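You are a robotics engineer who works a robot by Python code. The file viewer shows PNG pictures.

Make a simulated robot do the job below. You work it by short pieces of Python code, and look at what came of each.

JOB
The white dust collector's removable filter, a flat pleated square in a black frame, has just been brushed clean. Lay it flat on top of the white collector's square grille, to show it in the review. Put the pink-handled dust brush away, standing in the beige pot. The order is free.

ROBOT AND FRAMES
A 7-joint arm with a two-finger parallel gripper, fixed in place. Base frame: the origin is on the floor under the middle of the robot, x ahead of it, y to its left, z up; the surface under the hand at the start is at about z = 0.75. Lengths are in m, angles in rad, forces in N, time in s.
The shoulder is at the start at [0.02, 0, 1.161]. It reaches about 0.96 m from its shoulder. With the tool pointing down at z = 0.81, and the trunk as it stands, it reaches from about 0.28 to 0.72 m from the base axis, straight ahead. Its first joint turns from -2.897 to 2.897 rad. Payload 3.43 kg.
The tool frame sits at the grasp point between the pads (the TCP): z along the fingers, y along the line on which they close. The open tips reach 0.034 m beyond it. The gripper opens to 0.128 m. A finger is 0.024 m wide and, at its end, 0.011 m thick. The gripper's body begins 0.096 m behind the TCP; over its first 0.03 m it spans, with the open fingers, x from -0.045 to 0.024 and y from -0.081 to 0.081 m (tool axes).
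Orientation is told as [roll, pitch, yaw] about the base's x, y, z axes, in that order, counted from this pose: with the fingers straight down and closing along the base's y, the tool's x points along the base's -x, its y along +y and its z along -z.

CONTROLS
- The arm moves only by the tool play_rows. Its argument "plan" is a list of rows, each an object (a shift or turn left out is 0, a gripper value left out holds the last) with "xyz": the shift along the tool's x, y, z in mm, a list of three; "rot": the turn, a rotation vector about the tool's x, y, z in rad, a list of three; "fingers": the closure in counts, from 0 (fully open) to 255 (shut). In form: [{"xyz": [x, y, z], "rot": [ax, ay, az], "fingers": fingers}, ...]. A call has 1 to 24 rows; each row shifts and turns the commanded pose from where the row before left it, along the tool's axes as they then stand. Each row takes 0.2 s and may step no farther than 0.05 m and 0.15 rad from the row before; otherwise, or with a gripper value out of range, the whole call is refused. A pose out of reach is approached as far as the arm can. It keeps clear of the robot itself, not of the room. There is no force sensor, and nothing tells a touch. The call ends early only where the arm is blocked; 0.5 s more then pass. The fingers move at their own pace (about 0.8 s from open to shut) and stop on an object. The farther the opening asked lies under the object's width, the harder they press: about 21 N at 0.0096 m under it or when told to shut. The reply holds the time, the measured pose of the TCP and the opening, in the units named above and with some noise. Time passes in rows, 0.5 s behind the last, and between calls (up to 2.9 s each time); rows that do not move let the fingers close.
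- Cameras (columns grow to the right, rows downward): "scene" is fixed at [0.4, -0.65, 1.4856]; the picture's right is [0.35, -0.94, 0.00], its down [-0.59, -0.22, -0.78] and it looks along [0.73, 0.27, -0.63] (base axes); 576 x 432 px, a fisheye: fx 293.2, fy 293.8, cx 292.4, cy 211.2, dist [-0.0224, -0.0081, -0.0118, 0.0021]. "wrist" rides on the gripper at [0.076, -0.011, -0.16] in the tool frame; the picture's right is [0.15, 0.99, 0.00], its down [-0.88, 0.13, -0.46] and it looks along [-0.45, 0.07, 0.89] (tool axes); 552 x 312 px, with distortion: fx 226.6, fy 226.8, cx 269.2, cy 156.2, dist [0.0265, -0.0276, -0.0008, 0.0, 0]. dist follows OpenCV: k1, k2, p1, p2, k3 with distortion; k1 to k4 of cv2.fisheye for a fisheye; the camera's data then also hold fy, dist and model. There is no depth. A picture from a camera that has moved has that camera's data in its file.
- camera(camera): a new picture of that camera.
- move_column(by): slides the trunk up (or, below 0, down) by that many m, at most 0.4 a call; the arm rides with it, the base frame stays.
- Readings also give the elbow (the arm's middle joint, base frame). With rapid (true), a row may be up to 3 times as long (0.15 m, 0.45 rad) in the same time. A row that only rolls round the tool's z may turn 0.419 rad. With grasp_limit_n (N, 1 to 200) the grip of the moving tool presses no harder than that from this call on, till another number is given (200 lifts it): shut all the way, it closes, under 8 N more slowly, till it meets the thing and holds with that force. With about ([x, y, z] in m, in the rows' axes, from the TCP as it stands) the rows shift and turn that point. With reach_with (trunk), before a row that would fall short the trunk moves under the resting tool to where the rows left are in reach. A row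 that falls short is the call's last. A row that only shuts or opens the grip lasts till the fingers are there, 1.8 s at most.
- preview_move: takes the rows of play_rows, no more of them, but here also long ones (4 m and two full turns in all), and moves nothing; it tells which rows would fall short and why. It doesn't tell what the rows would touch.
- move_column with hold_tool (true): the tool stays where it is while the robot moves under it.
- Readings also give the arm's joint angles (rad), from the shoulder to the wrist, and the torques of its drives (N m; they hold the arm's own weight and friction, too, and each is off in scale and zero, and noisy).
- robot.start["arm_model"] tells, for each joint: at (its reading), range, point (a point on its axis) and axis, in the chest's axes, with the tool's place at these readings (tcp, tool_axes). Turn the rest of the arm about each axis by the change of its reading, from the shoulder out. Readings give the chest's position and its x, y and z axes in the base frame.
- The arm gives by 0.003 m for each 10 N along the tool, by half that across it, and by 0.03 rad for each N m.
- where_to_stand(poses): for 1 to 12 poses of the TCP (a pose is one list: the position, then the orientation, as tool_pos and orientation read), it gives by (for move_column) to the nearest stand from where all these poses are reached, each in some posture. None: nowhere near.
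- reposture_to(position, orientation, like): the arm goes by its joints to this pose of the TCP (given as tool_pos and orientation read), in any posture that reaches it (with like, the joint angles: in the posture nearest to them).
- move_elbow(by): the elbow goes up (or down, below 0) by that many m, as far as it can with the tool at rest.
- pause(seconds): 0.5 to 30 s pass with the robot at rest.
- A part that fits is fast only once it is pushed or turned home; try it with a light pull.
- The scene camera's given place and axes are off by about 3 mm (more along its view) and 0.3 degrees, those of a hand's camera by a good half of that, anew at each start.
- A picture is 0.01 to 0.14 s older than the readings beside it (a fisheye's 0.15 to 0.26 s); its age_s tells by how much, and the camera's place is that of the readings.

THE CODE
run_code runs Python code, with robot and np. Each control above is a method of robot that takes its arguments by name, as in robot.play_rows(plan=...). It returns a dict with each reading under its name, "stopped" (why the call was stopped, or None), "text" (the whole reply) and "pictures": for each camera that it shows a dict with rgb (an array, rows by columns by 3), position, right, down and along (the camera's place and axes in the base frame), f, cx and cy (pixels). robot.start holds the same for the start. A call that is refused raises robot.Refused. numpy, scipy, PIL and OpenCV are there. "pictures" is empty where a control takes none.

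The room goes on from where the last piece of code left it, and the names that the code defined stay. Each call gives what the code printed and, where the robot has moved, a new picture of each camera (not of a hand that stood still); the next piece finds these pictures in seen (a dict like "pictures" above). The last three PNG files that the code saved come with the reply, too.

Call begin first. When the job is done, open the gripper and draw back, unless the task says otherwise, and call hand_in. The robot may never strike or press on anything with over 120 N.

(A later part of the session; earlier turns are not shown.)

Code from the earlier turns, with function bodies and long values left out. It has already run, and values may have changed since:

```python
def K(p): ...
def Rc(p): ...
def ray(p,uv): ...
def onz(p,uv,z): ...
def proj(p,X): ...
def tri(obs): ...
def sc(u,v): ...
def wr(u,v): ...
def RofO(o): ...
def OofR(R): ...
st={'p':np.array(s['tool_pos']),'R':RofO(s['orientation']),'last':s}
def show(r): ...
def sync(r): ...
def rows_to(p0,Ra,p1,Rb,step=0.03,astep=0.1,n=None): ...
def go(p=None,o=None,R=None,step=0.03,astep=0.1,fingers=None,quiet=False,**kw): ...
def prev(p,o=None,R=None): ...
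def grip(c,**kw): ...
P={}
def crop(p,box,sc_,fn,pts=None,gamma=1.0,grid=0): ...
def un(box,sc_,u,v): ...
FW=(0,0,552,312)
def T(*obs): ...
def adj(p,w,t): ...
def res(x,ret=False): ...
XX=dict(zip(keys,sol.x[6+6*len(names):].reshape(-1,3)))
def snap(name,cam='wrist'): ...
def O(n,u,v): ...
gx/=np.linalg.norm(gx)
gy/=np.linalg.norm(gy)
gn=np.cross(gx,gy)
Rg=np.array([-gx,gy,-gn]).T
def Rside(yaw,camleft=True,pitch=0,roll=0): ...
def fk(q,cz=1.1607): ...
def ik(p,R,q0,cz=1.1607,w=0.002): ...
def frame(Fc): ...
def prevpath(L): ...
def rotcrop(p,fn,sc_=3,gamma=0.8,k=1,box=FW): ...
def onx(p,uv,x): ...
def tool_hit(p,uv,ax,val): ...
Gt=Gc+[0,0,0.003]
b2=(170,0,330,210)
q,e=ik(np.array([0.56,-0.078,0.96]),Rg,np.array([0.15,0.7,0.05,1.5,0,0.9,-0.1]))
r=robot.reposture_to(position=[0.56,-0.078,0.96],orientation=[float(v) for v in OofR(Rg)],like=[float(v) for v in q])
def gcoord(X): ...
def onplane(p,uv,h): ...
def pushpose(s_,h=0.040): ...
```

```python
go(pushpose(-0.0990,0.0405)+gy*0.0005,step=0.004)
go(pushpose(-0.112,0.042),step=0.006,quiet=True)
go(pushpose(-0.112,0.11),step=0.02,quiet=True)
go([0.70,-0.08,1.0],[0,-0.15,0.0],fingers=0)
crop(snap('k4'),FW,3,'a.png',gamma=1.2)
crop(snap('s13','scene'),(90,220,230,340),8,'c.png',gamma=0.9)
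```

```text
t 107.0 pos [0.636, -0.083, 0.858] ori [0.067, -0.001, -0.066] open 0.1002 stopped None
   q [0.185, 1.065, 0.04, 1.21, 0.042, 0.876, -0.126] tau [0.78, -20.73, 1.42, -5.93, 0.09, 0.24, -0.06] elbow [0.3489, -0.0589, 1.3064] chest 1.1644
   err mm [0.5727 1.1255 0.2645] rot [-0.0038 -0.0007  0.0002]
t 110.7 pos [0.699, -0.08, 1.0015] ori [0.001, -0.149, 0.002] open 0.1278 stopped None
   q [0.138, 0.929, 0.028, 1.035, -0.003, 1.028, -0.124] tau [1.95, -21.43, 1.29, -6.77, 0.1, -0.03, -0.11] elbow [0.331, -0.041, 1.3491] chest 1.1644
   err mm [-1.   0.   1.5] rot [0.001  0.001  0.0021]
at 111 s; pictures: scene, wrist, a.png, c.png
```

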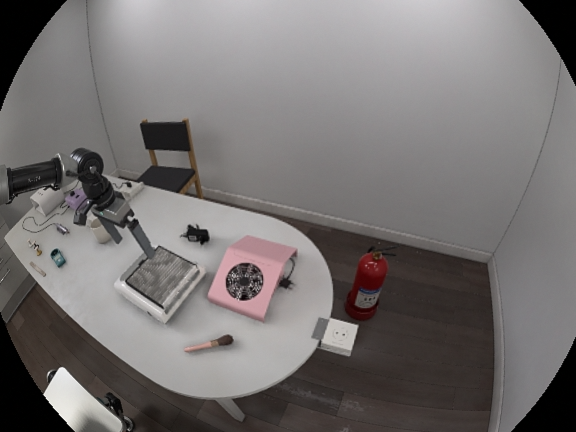

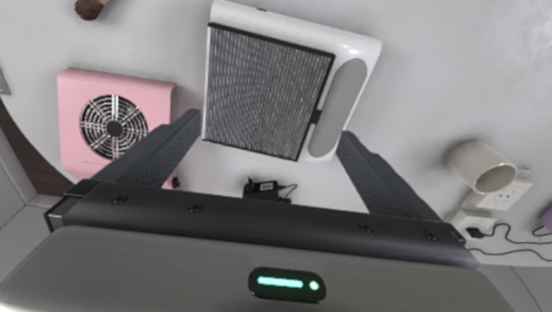

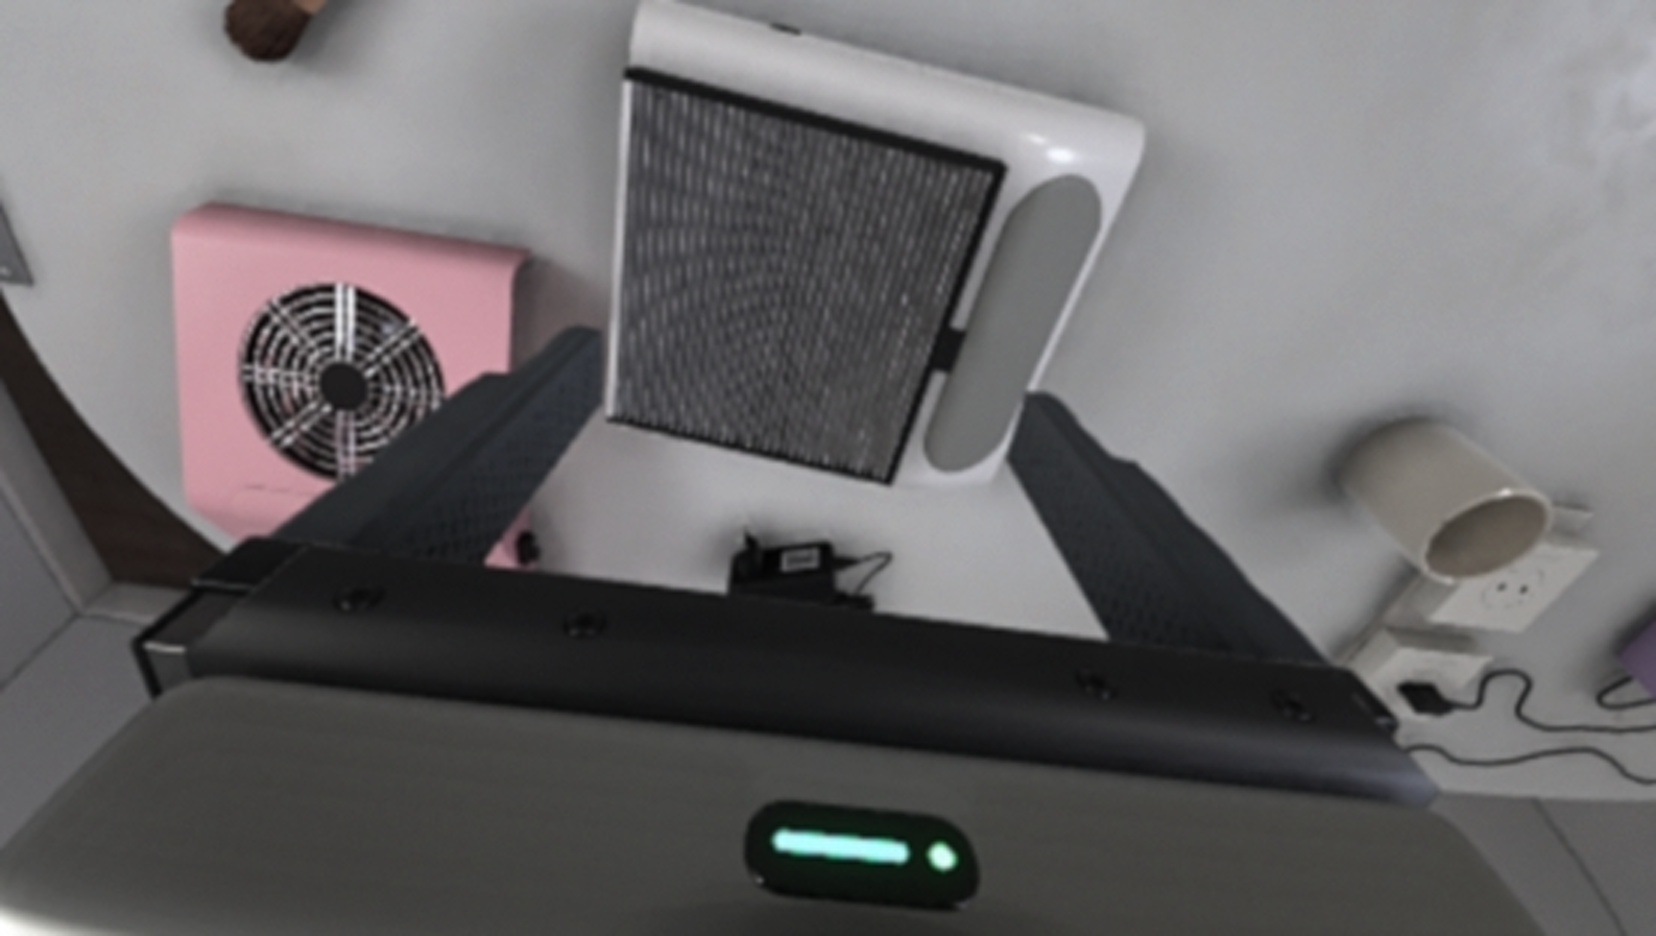

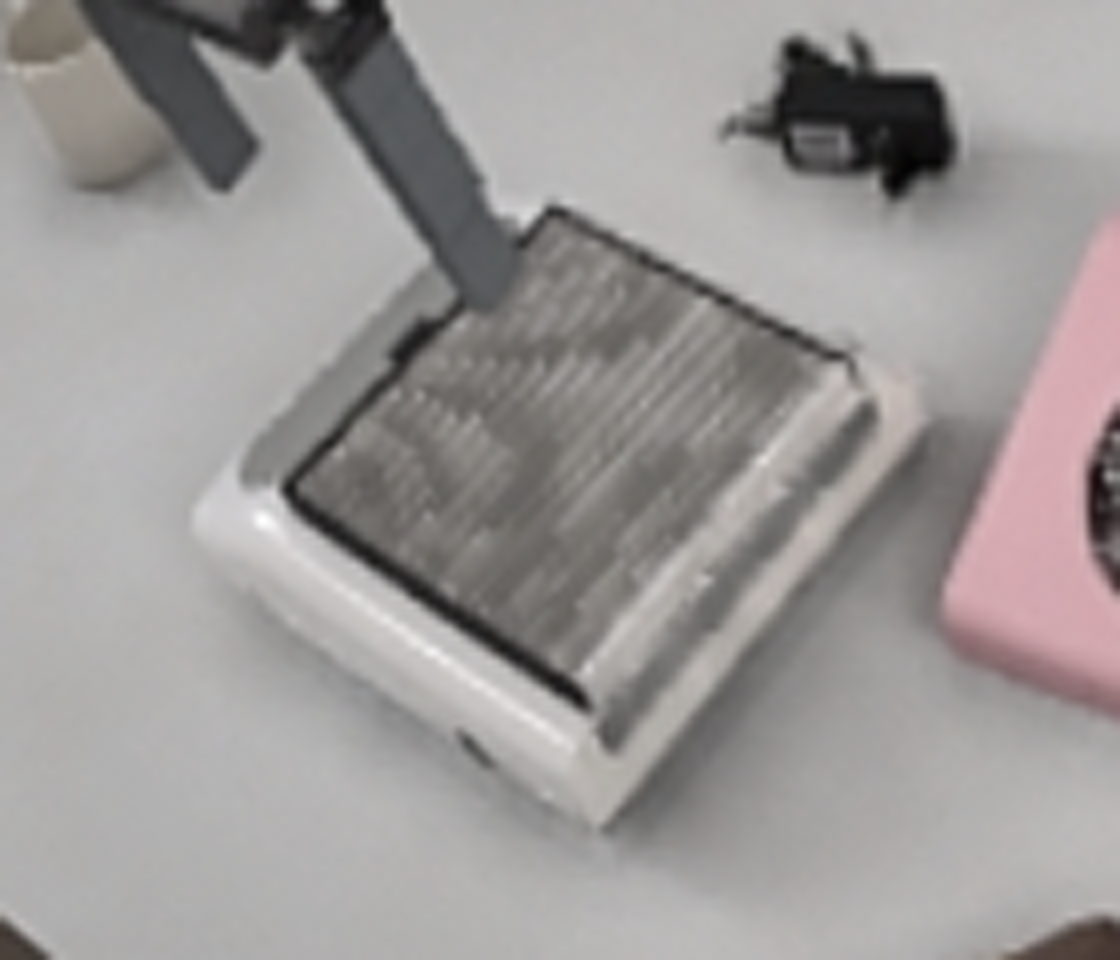

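```python
print(gcoord(onplane(P['k4'],[wr(624,74),wr(1006,166),wr(891,486),wr(607,419)],0.014)))
bd=XX['fe']-XX['hend'];bd[2]=0;bd/=np.linalg.norm(bd);byaw=np.arctan2(bd[1],bd[0]);print(bd,byaw)
bg=XX['hend']+bd*0.088;bg[2]=0.762
Rb=RofO([0,-0.06,byaw]);zb=Rb[:,2]
go([0.60,-0.20,0.98],[0,-0.06,-0.4],quiet=True)
r=robot.move_column(by=-0.05,hold_tool=True);show(r)
go(bg-zb*0.12,R=Rb,fingers=160)
crop(snap('b2'),(150,0,400,220),6,'a.png',gamma=0.9,pts=[bg,XX['hend']])
```

```text
[[-0.0841 -0.0862  0.014 ]
 [-0.0871  0.0785  0.014 ]
 [ 0.0875  0.0794  0.014 ]
 [ 0.0879 -0.086   0.014 ]]
[ 0.6394 -0.7689  0.    ] -0.8770923366633959
t 113.6 pos [0.5998, -0.2009, 0.9829] ori [0.004, -0.06, -0.401] open 0.1278 stopped None
   q [0.281, 0.74, -0.086, 1.292, 0.066, 1.052, 0.026] tau [1.02, -19.16, 0.15, -7.26, 0.06, 0.17, -0.17] elbow [0.2779, -0.078, 1.356] chest 1.1123
t 115.6 pos [0.6275, -0.327, 0.8833] ori [-0.002, -0.058, -0.88] open 0.0481 stopped None
   q [0.41, 1.129, -0.185, 0.85, 0.162, 1.121, 0.326] tau [1.32, -22.24, -0.61, -7.12, -0.12, 0.23, -0.16] elbow [0.3322, -0.1421, 1.2355] chest 1.1126
   err mm [-0.8597 -0.808   1.5159] rot [ 0.0003  0.0028 -0.003 ]
at 116 s; pictures: scene, wrist, a.png
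```

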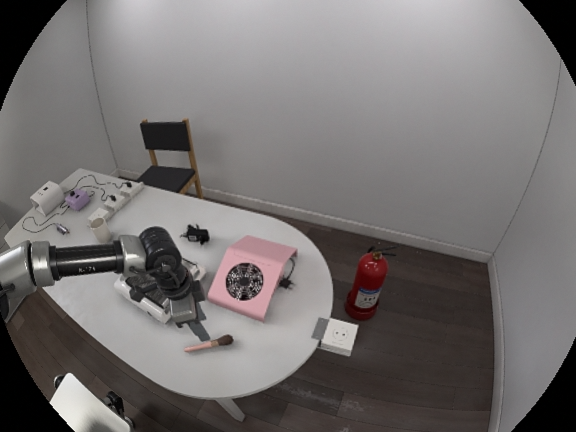

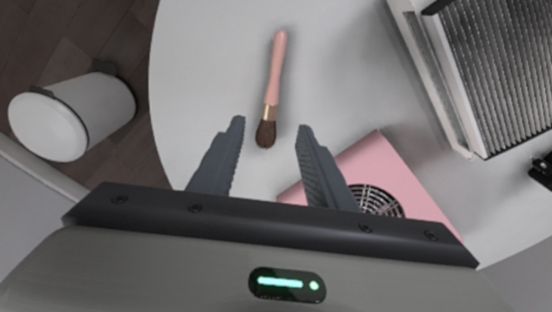

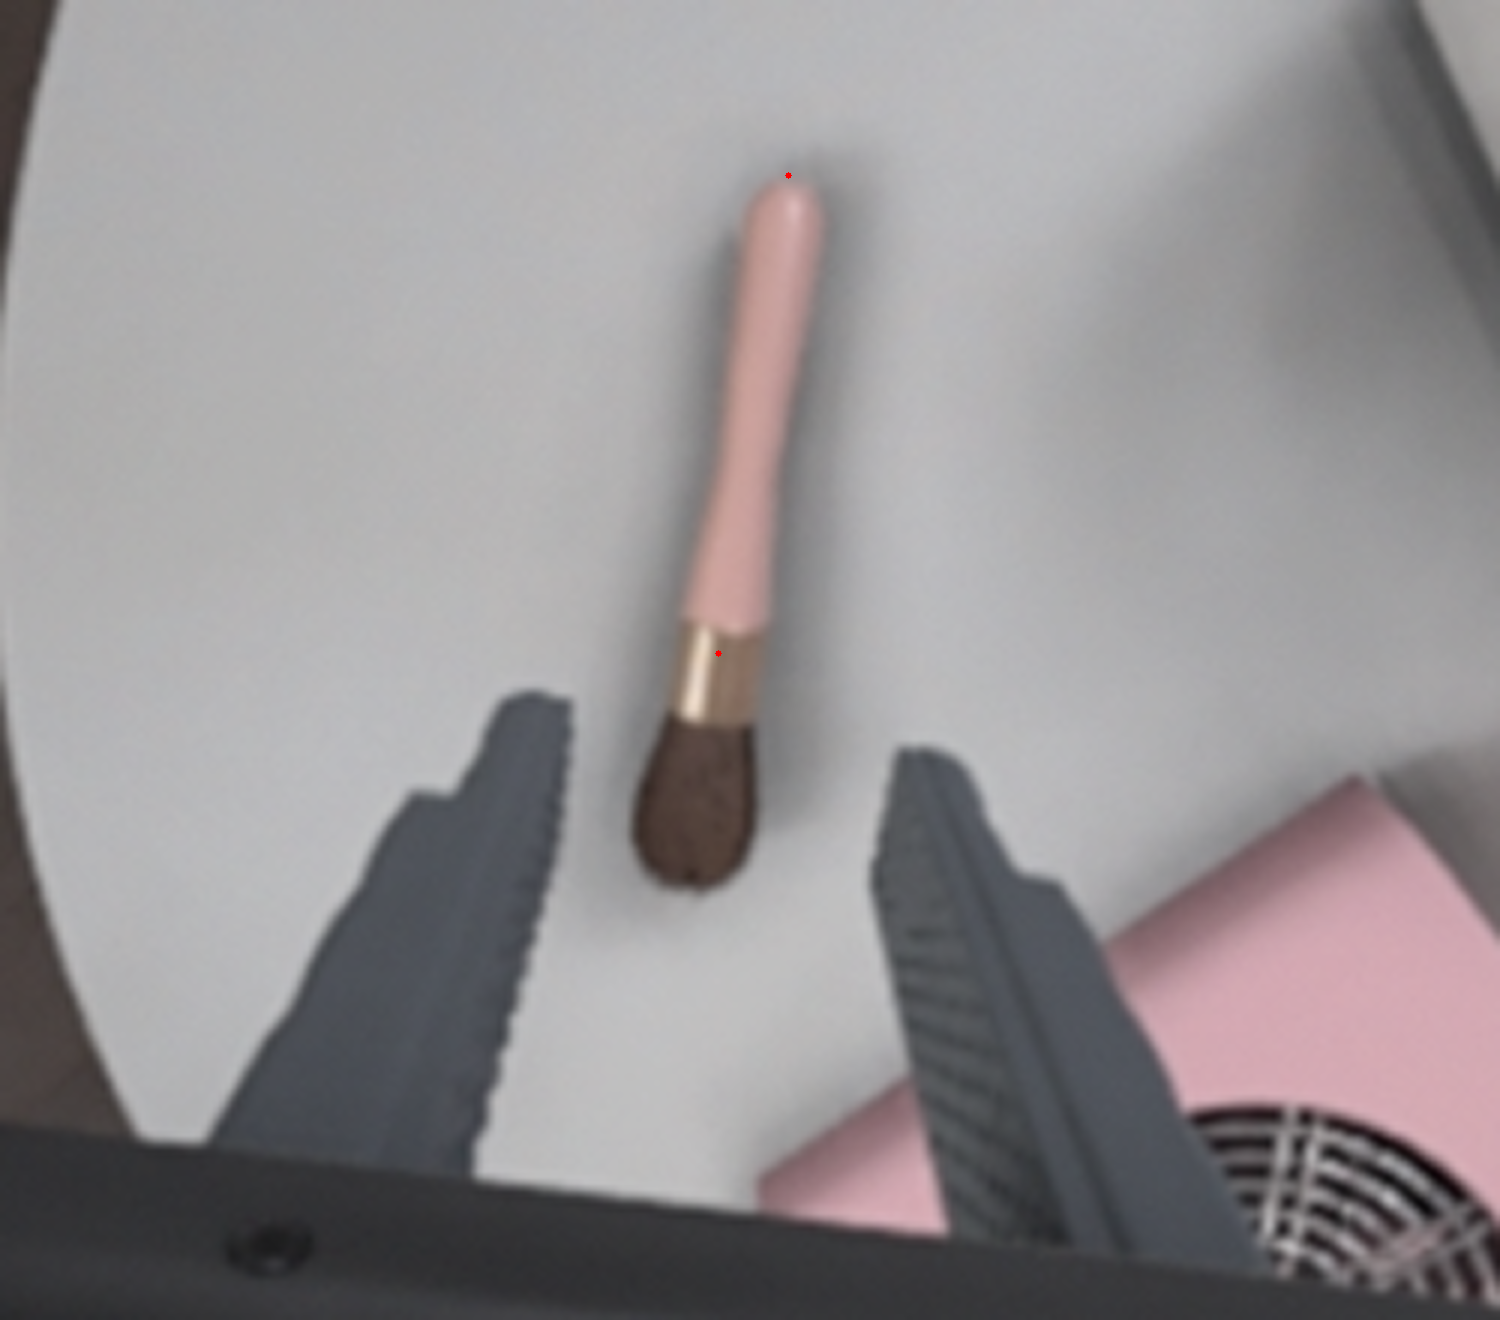

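```python
bg=bg+bd*0.002
go(bg-zb*0.06,step=0.02,quiet=True)
go(bg-zb*0.027,step=0.008)
crop(snap('b3'),(150,0,400,220),6,'a.png',gamma=0.9,pts=[bg])
crop(snap('s14','scene'),(160,290,260,370),10,'c.png',gamma=0.9)
```

```text
t 118.3 pos [0.6331, -0.3343, 0.7897] ori [-0.001, -0.057, -0.878] open 0.0481 stopped None
   q [0.428, 1.319, -0.175, 0.737, 0.169, 1.042, 0.328] tau [1.61, -22.78, -0.02, -7.0, 0.02, 0.18, -0.15] elbow [0.3452, -0.1549, 1.1697] chest 1.1126
   err mm [-0.1041 -2.2824  0.7486] rot [ 0.0017  0.0027 -0.001 ]
at 118 s; pictures: scene, wrist, a.png, c.png
```

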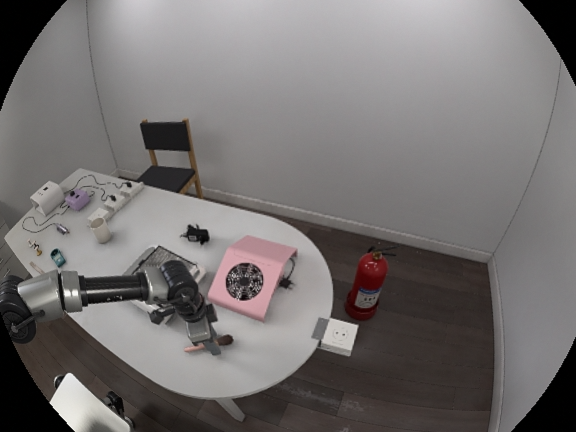

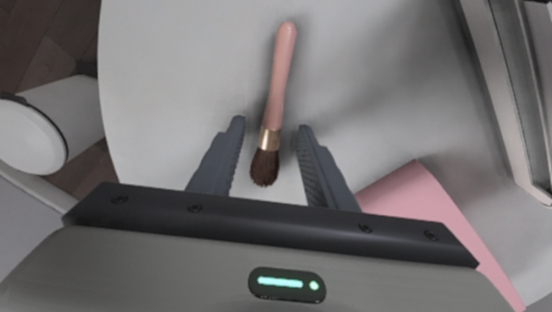

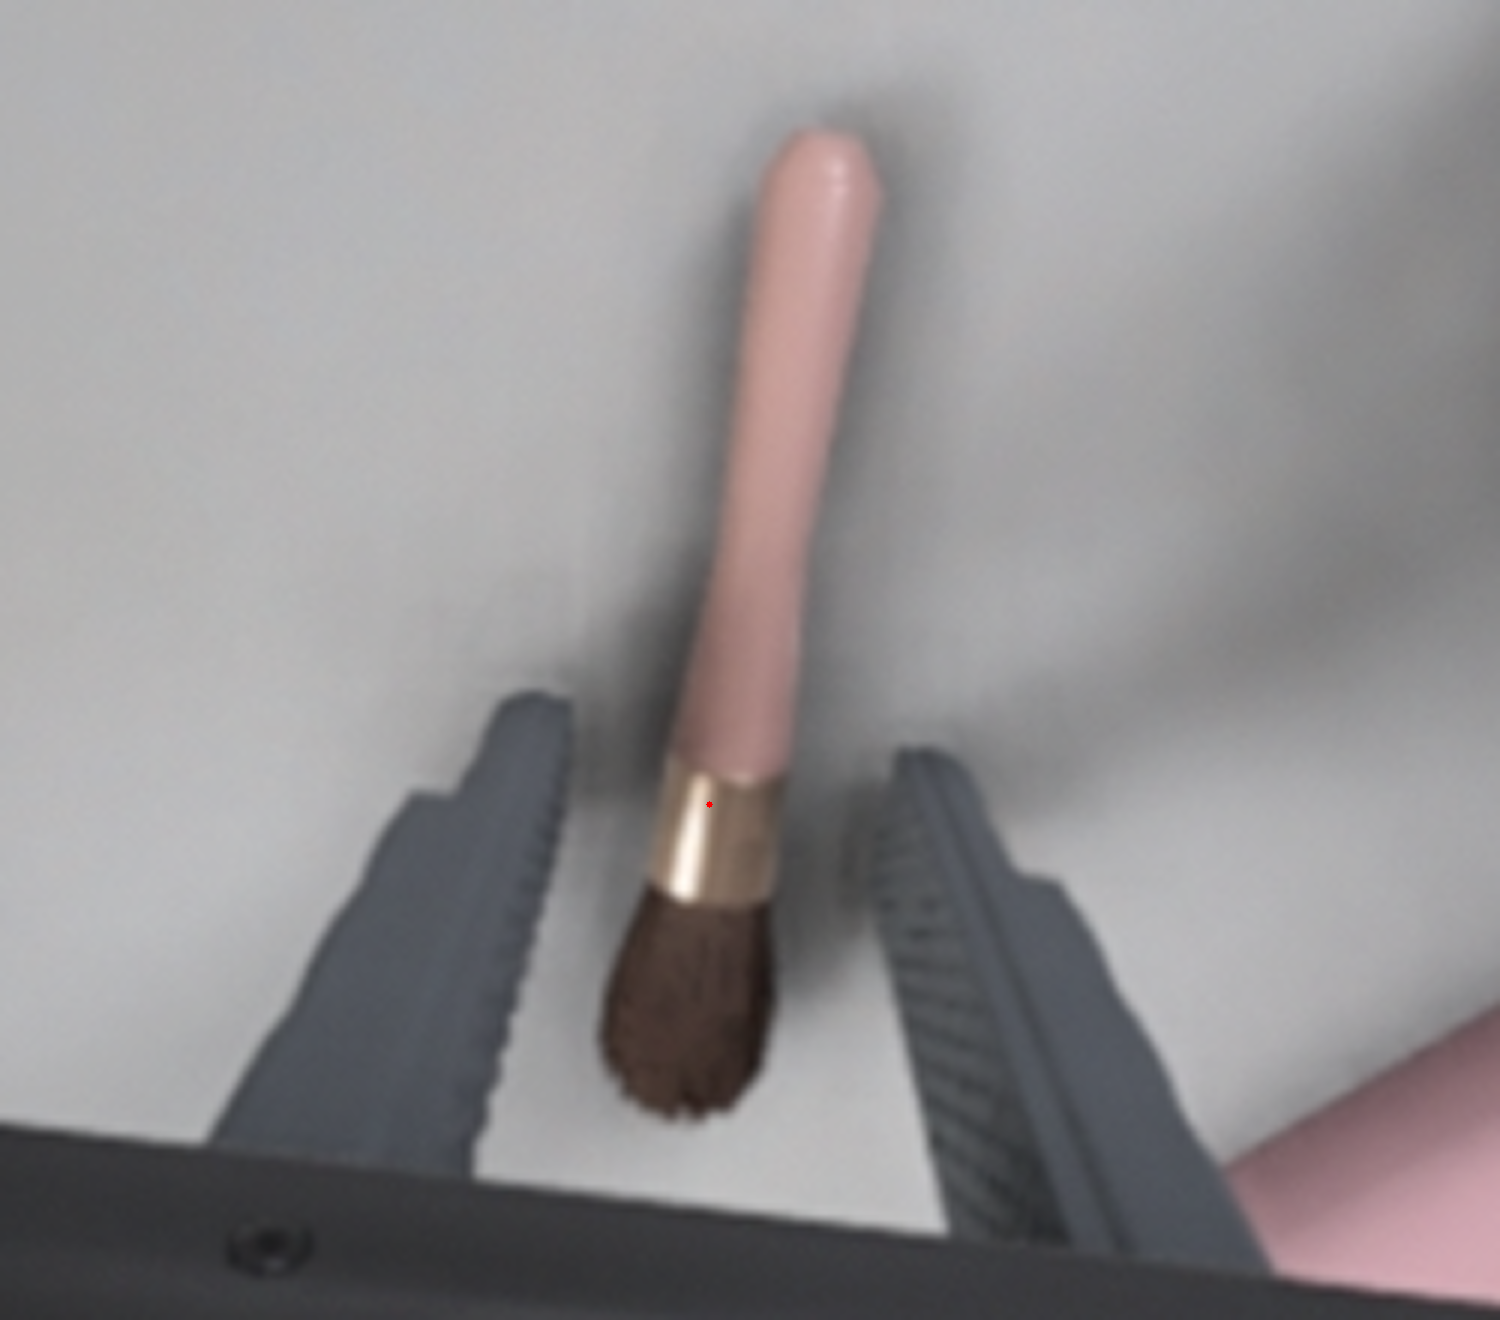

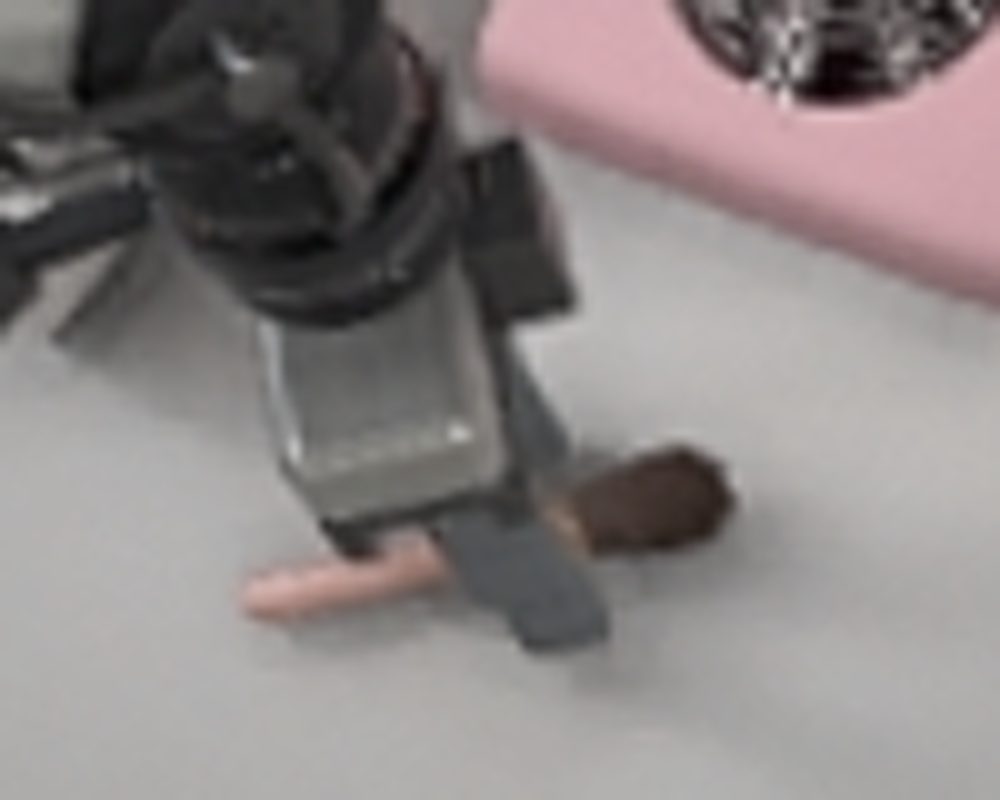

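```python
go(bg-zb*0.025,step=0.002)
grip(255,grasp_limit_n=18)
crop(snap('b4'),(150,0,400,220),5,'c.png',gamma=0.9)
go(st['p']+[0,0,0.02],step=0.005)
r=robot.pause(seconds=2.0);show(r)
crop(snap('b5'),(150,0,400,220),5,'a.png',gamma=0.9)
```

```text
t 118.8 pos [0.6327, -0.3324, 0.7881] ori [-0.001, -0.057, -0.878] open 0.0481 stopped None
   q [0.428, 1.323, -0.173, 0.735, 0.169, 1.04, 0.33] tau [1.24, -23.0, 0.13, -6.68, -0.02, 0.16, -0.12] elbow [0.3437, -0.1549, 1.1688] chest 1.1126
   err mm [-0.5808 -0.2902  1.145 ] rot [ 0.0017  0.0027 -0.001 ]
t 120.1 pos [0.6327, -0.3324, 0.788] ori [-0.001, -0.057, -0.878] open 0.018 stopped None
   q [0.428, 1.323, -0.173, 0.735, 0.169, 1.04, 0.33] tau [1.38, -23.06, -0.31, -7.01, 0.04, 0.17, -0.12] elbow [0.3437, -0.1549, 1.1688] chest 1.1126
t 121.4 pos [0.6327, -0.3326, 0.8085] ori [-0.001, -0.057, -0.878] open 0.018 stopped None
   q [0.426, 1.283, -0.175, 0.756, 0.168, 1.059, 0.328] tau [1.17, -23.21, 0.11, -6.8, -0.04, 0.28, -0.12] elbow [0.3401, -0.1509, 1.18] chest 1.1126
   err mm [-0.5808 -0.4902  1.545 ] rot [ 0.0017  0.0027 -0.001 ]
t 123.4 pos [0.6327, -0.3326, 0.8084] ori [-0.001, -0.057, -0.878] open 0.018 stopped None
   q [0.426, 1.283, -0.175, 0.754, 0.168, 1.059, 0.328] tau [1.03, -23.08, 0.26, -6.41, 0.04, 0.19, -0.1] elbow [0.3401, -0.1509, 1.18] chest 1.1126
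at 123 s; pictures: scene, wrist, c.png, a.png
```

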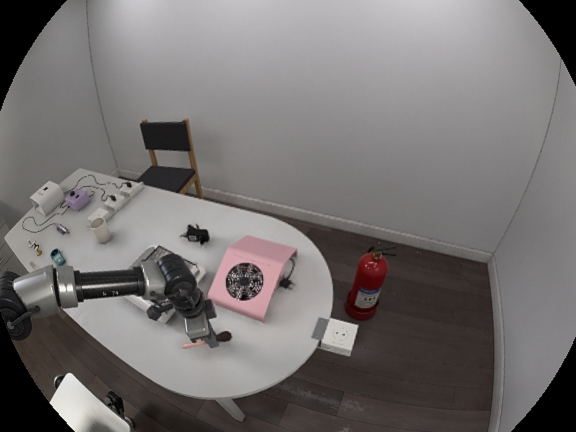

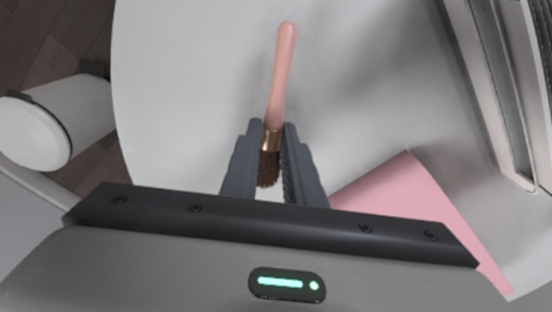

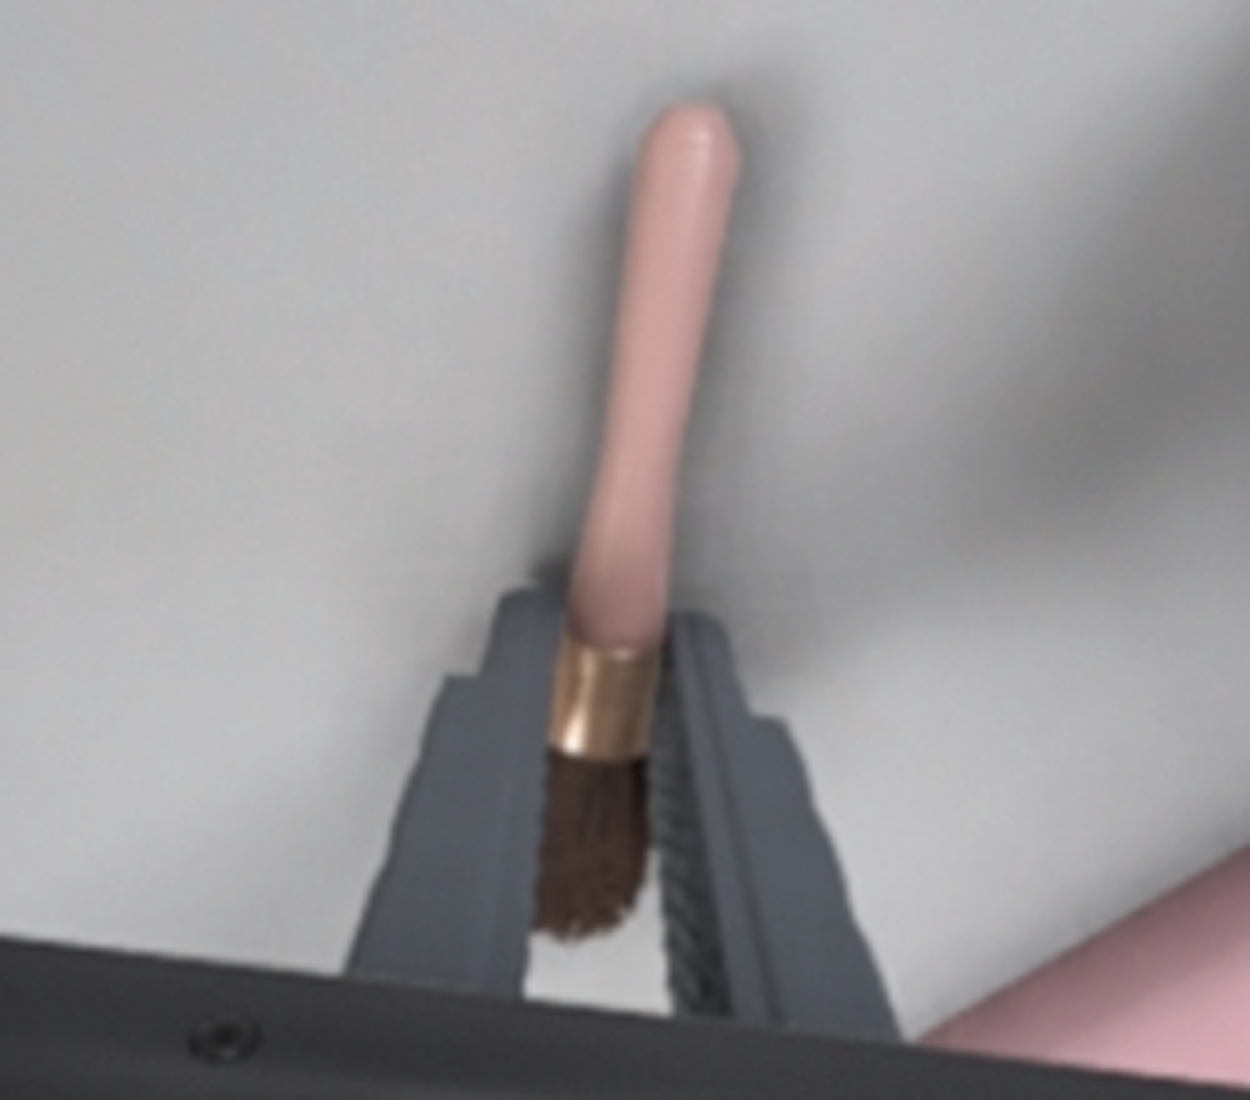

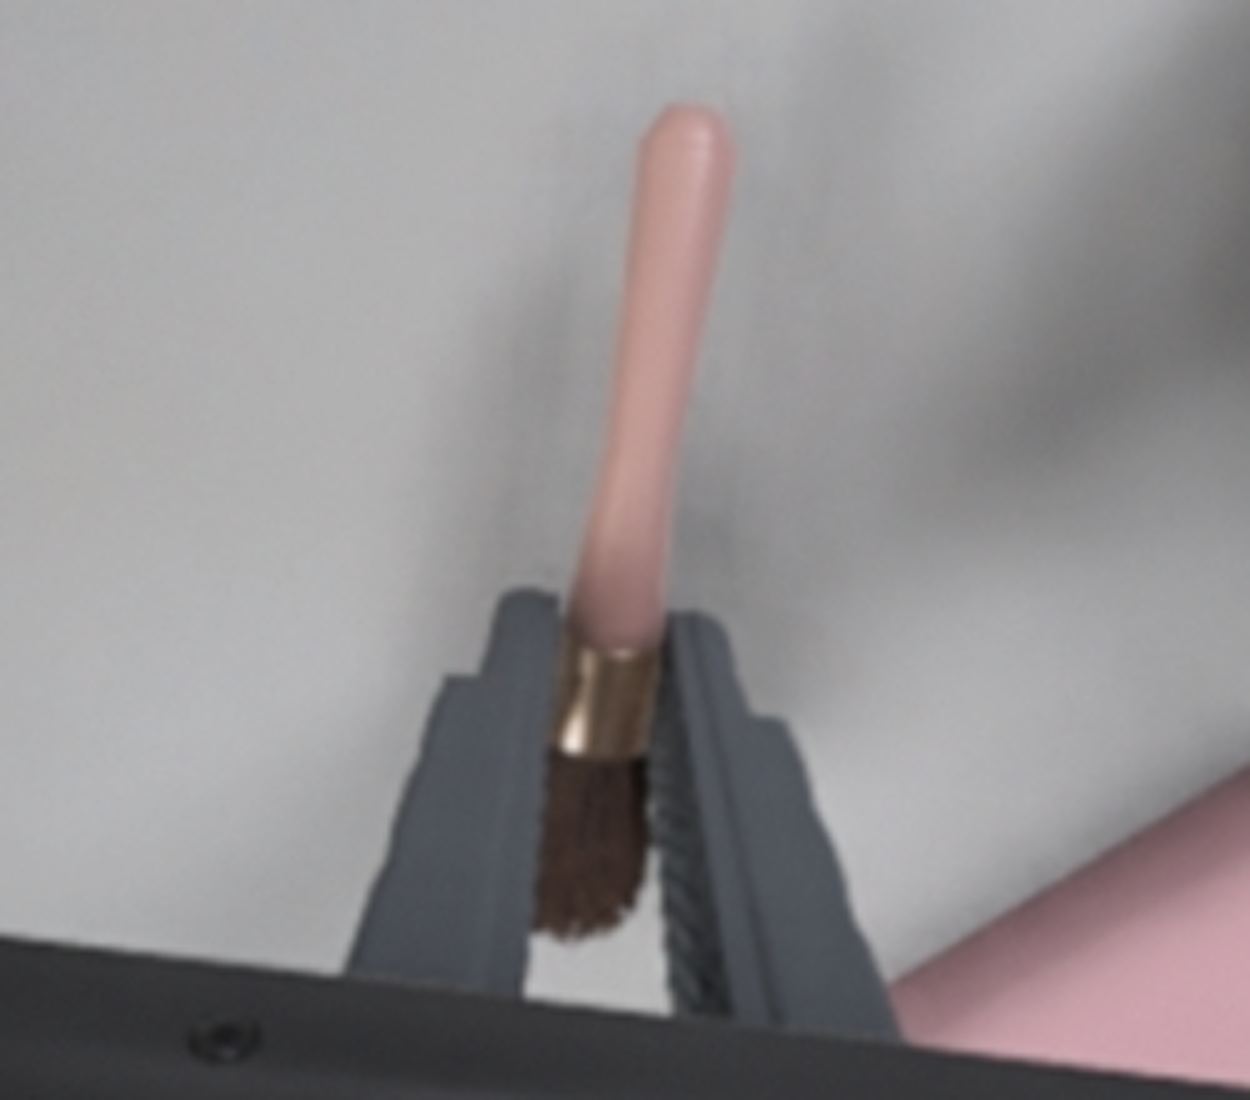

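```python
r=go([0.61,-0.31,0.96],step=0.02)
pyaw=0.41;lean=0.20
Rpot=RofO([0,-(np.pi/2-lean),pyaw]);pd=np.array([np.cos(pyaw),np.sin(pyaw),0])
pot=XX['pot']+[0,0,0.003]
pot_hi=np.r_[pot[:2]-pd[:2]*0.012,0.97]
Rmid=RofO([0,-0.5,-0.1])
prevpath([([0.66,-0.05,1.0],Rmid),(pot_hi-pd*0.05+[0,0,0.02],Rpot),(pot_hi,Rpot),(pot_hi-[0,0,0.12],Rpot)])
for p,R in(([0.66,-0.05,1.0],Rmid),(pot_hi,Rpot),(pot_hi-[0,0,0.12],Rpot)):
    q,e=ik(np.array(p),R,np.array([-0.2,1,0,1.3,0,0,0]),1.1126);print(np.round(q,2),e,fk(q,1.1126)[2][[3,5]])
```

```text
t 125.4 pos [0.6104, -0.3119, 0.9597] ori [-0.001, -0.057, -0.878] open 0.018 stopped None
   q [0.387, 0.948, -0.192, 0.976, 0.147, 1.176, 0.328] tau [1.1, -20.85, -0.54, -7.62, -0.04, 0.19, -0.09] elbow [0.3044, -0.1231, 1.2956] chest 1.1126
   err mm [ 0.4 -1.9 -0.3] rot [ 0.0017  0.0027 -0.001 ]
every row is in reach
[ 0.02  0.55 -0.07  1.66  0.06  0.43 -0.02] 1.0607133092559912e-05 [[ 0.2394 -0.0066  1.4002]
 [ 0.5403 -0.038   1.2203]]
[-0.38  1.09  0.05  1.29  0.01 -0.61 -0.05] 1.4512405035054357e-05 [[0.3306 0.1268 1.248 ]
 [0.5726 0.2423 1.0199]]
[-0.38  1.36  0.05  1.12 -0.01 -0.71 -0.05] 1.6590785370846087e-05 [[0.3526 0.1365 1.1535]
 [0.5726 0.2423 0.8999]]
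at 125 s; pictures: scene, wrist
```

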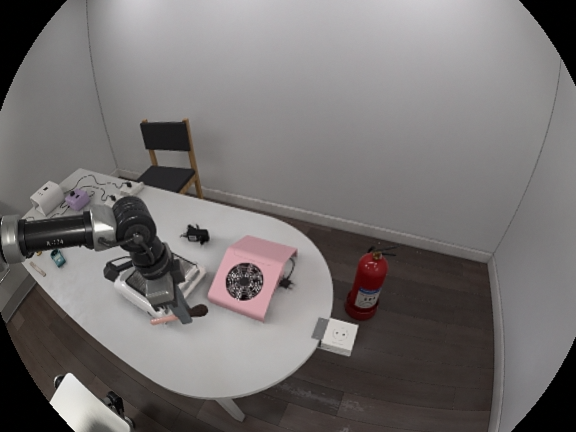

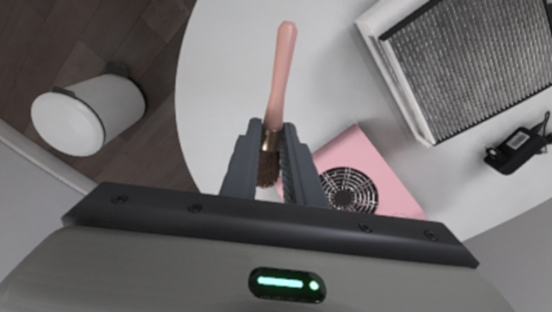

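```python
r=go([0.60,-0.05,1.0],R=RofO([0,-0.3,-0.1]),step=0.03,astep=0.08)
if r['opening']>0.012 and not r['stopped']:
    r=go([0.66,0.28,1.0],R=RofO([0,-0.5,pyaw]),step=0.03,astep=0.08)
if r['opening']>0.012 and not r['stopped']:
    r=go(pot_hi-pd*0.01,R=Rpot,step=0.02,astep=0.06)
crop(snap('q1'),FW,3,'a.png',gamma=0.9)
crop(snap('s15','scene'),(40,160,160,270),10,'c.png',gamma=0.9)
```

```text
t 128.2 pos [0.6005, -0.0497, 1.0009] ori [-0.004, -0.303, -0.099] open 0.018 stopped None
   q [0.079, 0.49, -0.005, 1.696, -0.007, 0.653, 0.019] tau [1.52, -15.63, 0.67, -6.62, 0.07, -0.08, -0.18] elbow [0.2197, -0.0156, 1.4147] chest 1.1126
   err mm [0.5 0.3 0.9] rot [-0.0041 -0.0026 -0.0002]
t 131.2 pos [0.6611, 0.2796, 0.9997] ori [-0.005, -0.503, 0.411] open 0.018 stopped None
   q [-0.344, 0.698, 0.106, 1.407, -0.138, 0.541, 0.099] tau [1.69, -18.97, 1.84, -7.03, 0.06, -0.43, -0.12] elbow [0.2631, 0.0895, 1.3656] chest 1.1126
   err mm [ 1.1 -0.4 -0.3] rot [-0.0028 -0.0045 -0.0014]
t 134.6 pos [0.7893, 0.3346, 0.9717] ori [0.001, -1.37, 0.41] open 0.018 stopped None
   q [-0.515, 1.07, -0.168, 1.346, -0.01, -0.637, 0.157] tau [0.82, -21.6, -0.63, -6.61, 0.23, -1.19, -0.16] elbow [0.3119, 0.1599, 1.2551] chest 1.114
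   err mm [ 0.3067 -1.816   1.7   ] rot [-0.0001  0.0008  0.001 ]
at 135 s; pictures: scene, wrist, a.png, c.png
```

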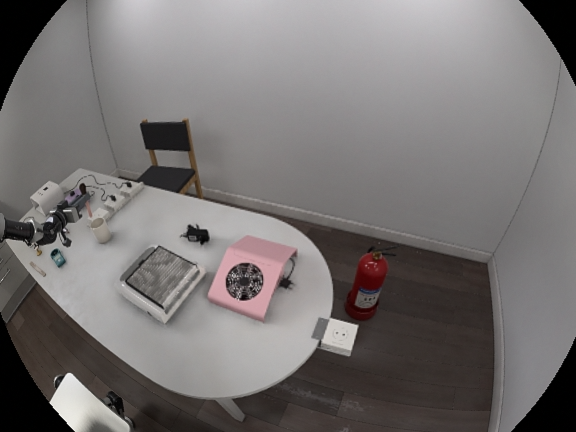

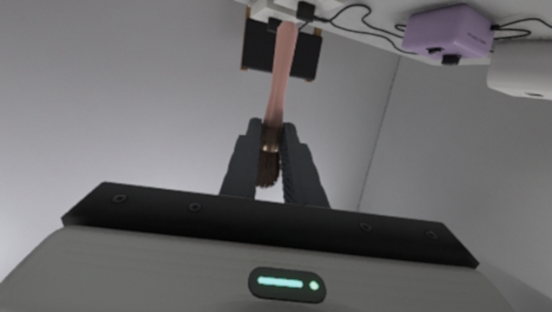

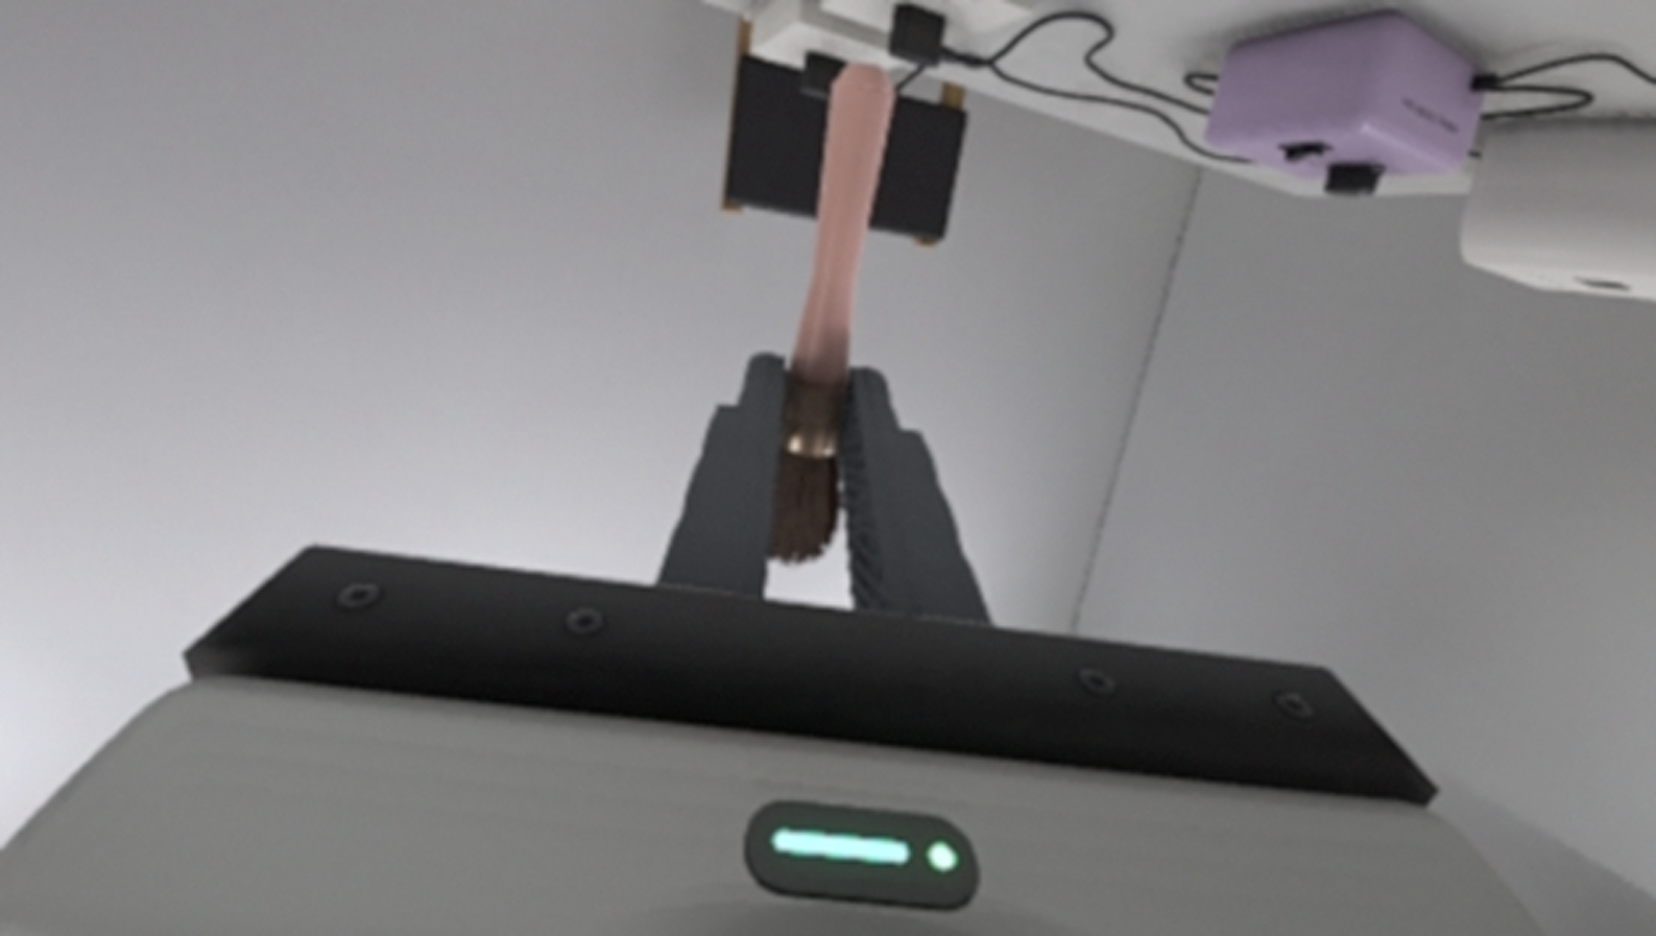

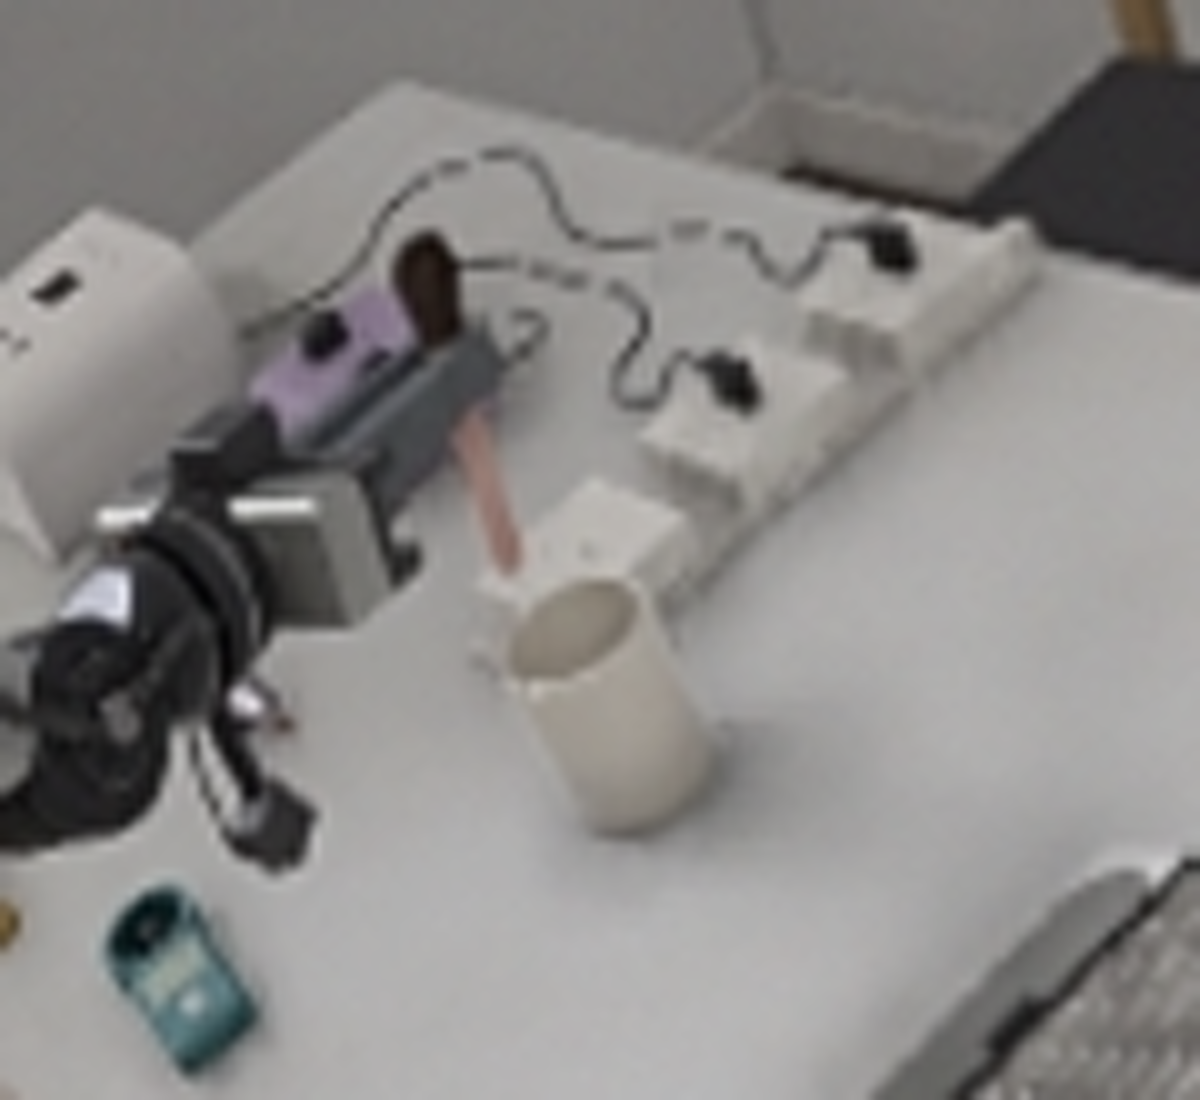

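```python
b3=(40,160,160,270)
r=st['last'];Rt=RofO(r['orientation']);pt=np.array(r['tool_pos'])
X,e=tri([(P['q1'],np.array(wr(866,64))),(P['s15'],un(b3,10,515,574))]);print(X,e,Rt.T@(X-pt))
print('rim in scene',(proj(P['s15'],[pot])-b3[:2]+.5)*10-.5)
rim=onz(P['p1'],[wr(767,315),wr(903,320),wr(835,265),wr(835,371),wr(773,315),wr(896,320)],0.8296);print(rim,np.linalg.norm(rim[:,:2]-pot[:2],axis=1))
E=np.array([0.090,0,0.026])
def tcp_for(end,R): return np.array(end)-R@E
go(tcp_for([pot[0],pot[1],0.848],Rpot),step=0.012)
circ=[pot+0.034*np.array([np.cos(a),np.sin(a),0]) for a in np.linspace(0,6.28,13)]
crop(snap('q2'),(150,0,400,200),6,'a.png',gamma=0.9,pts=circ)
crop(snap('s16','scene'),b3,10,'c.png',gamma=0.9)
```

```text
[0.7964 0.3393 0.8786] [array([-0. , -0.1]), array([-0., -0.])] [0.0896 0.0015 0.0268]
rim in scene [[570.657 639.49 ]]
[[0.8241 0.3123 0.8296]
 [0.7931 0.3771 0.8296]
 [0.7794 0.3302 0.8296]
 [0.8432 0.3623 0.8296]
 [0.8226 0.3151 0.8296]
 [0.7948 0.3739 0.8296]] [0.0361 0.0357 0.0333 0.0381 0.0329 0.0321]
t 135.7 pos [0.8037, 0.3403, 0.943] ori [0.0, -1.37, 0.41] open 0.018 stopped None
   q [-0.506, 1.164, -0.162, 1.237, 0.0, -0.621, 0.152] tau [1.66, -22.04, -0.33, -6.95, 0.17, -1.0, -0.12] elbow [0.3248, 0.1624, 1.2226] chest 1.114
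   err mm [ 1.5015 -1.8553  1.6286] rot [-0.0003  0.0007 -0.    ]
at 136 s; pictures: scene, wrist, a.png, c.png
```

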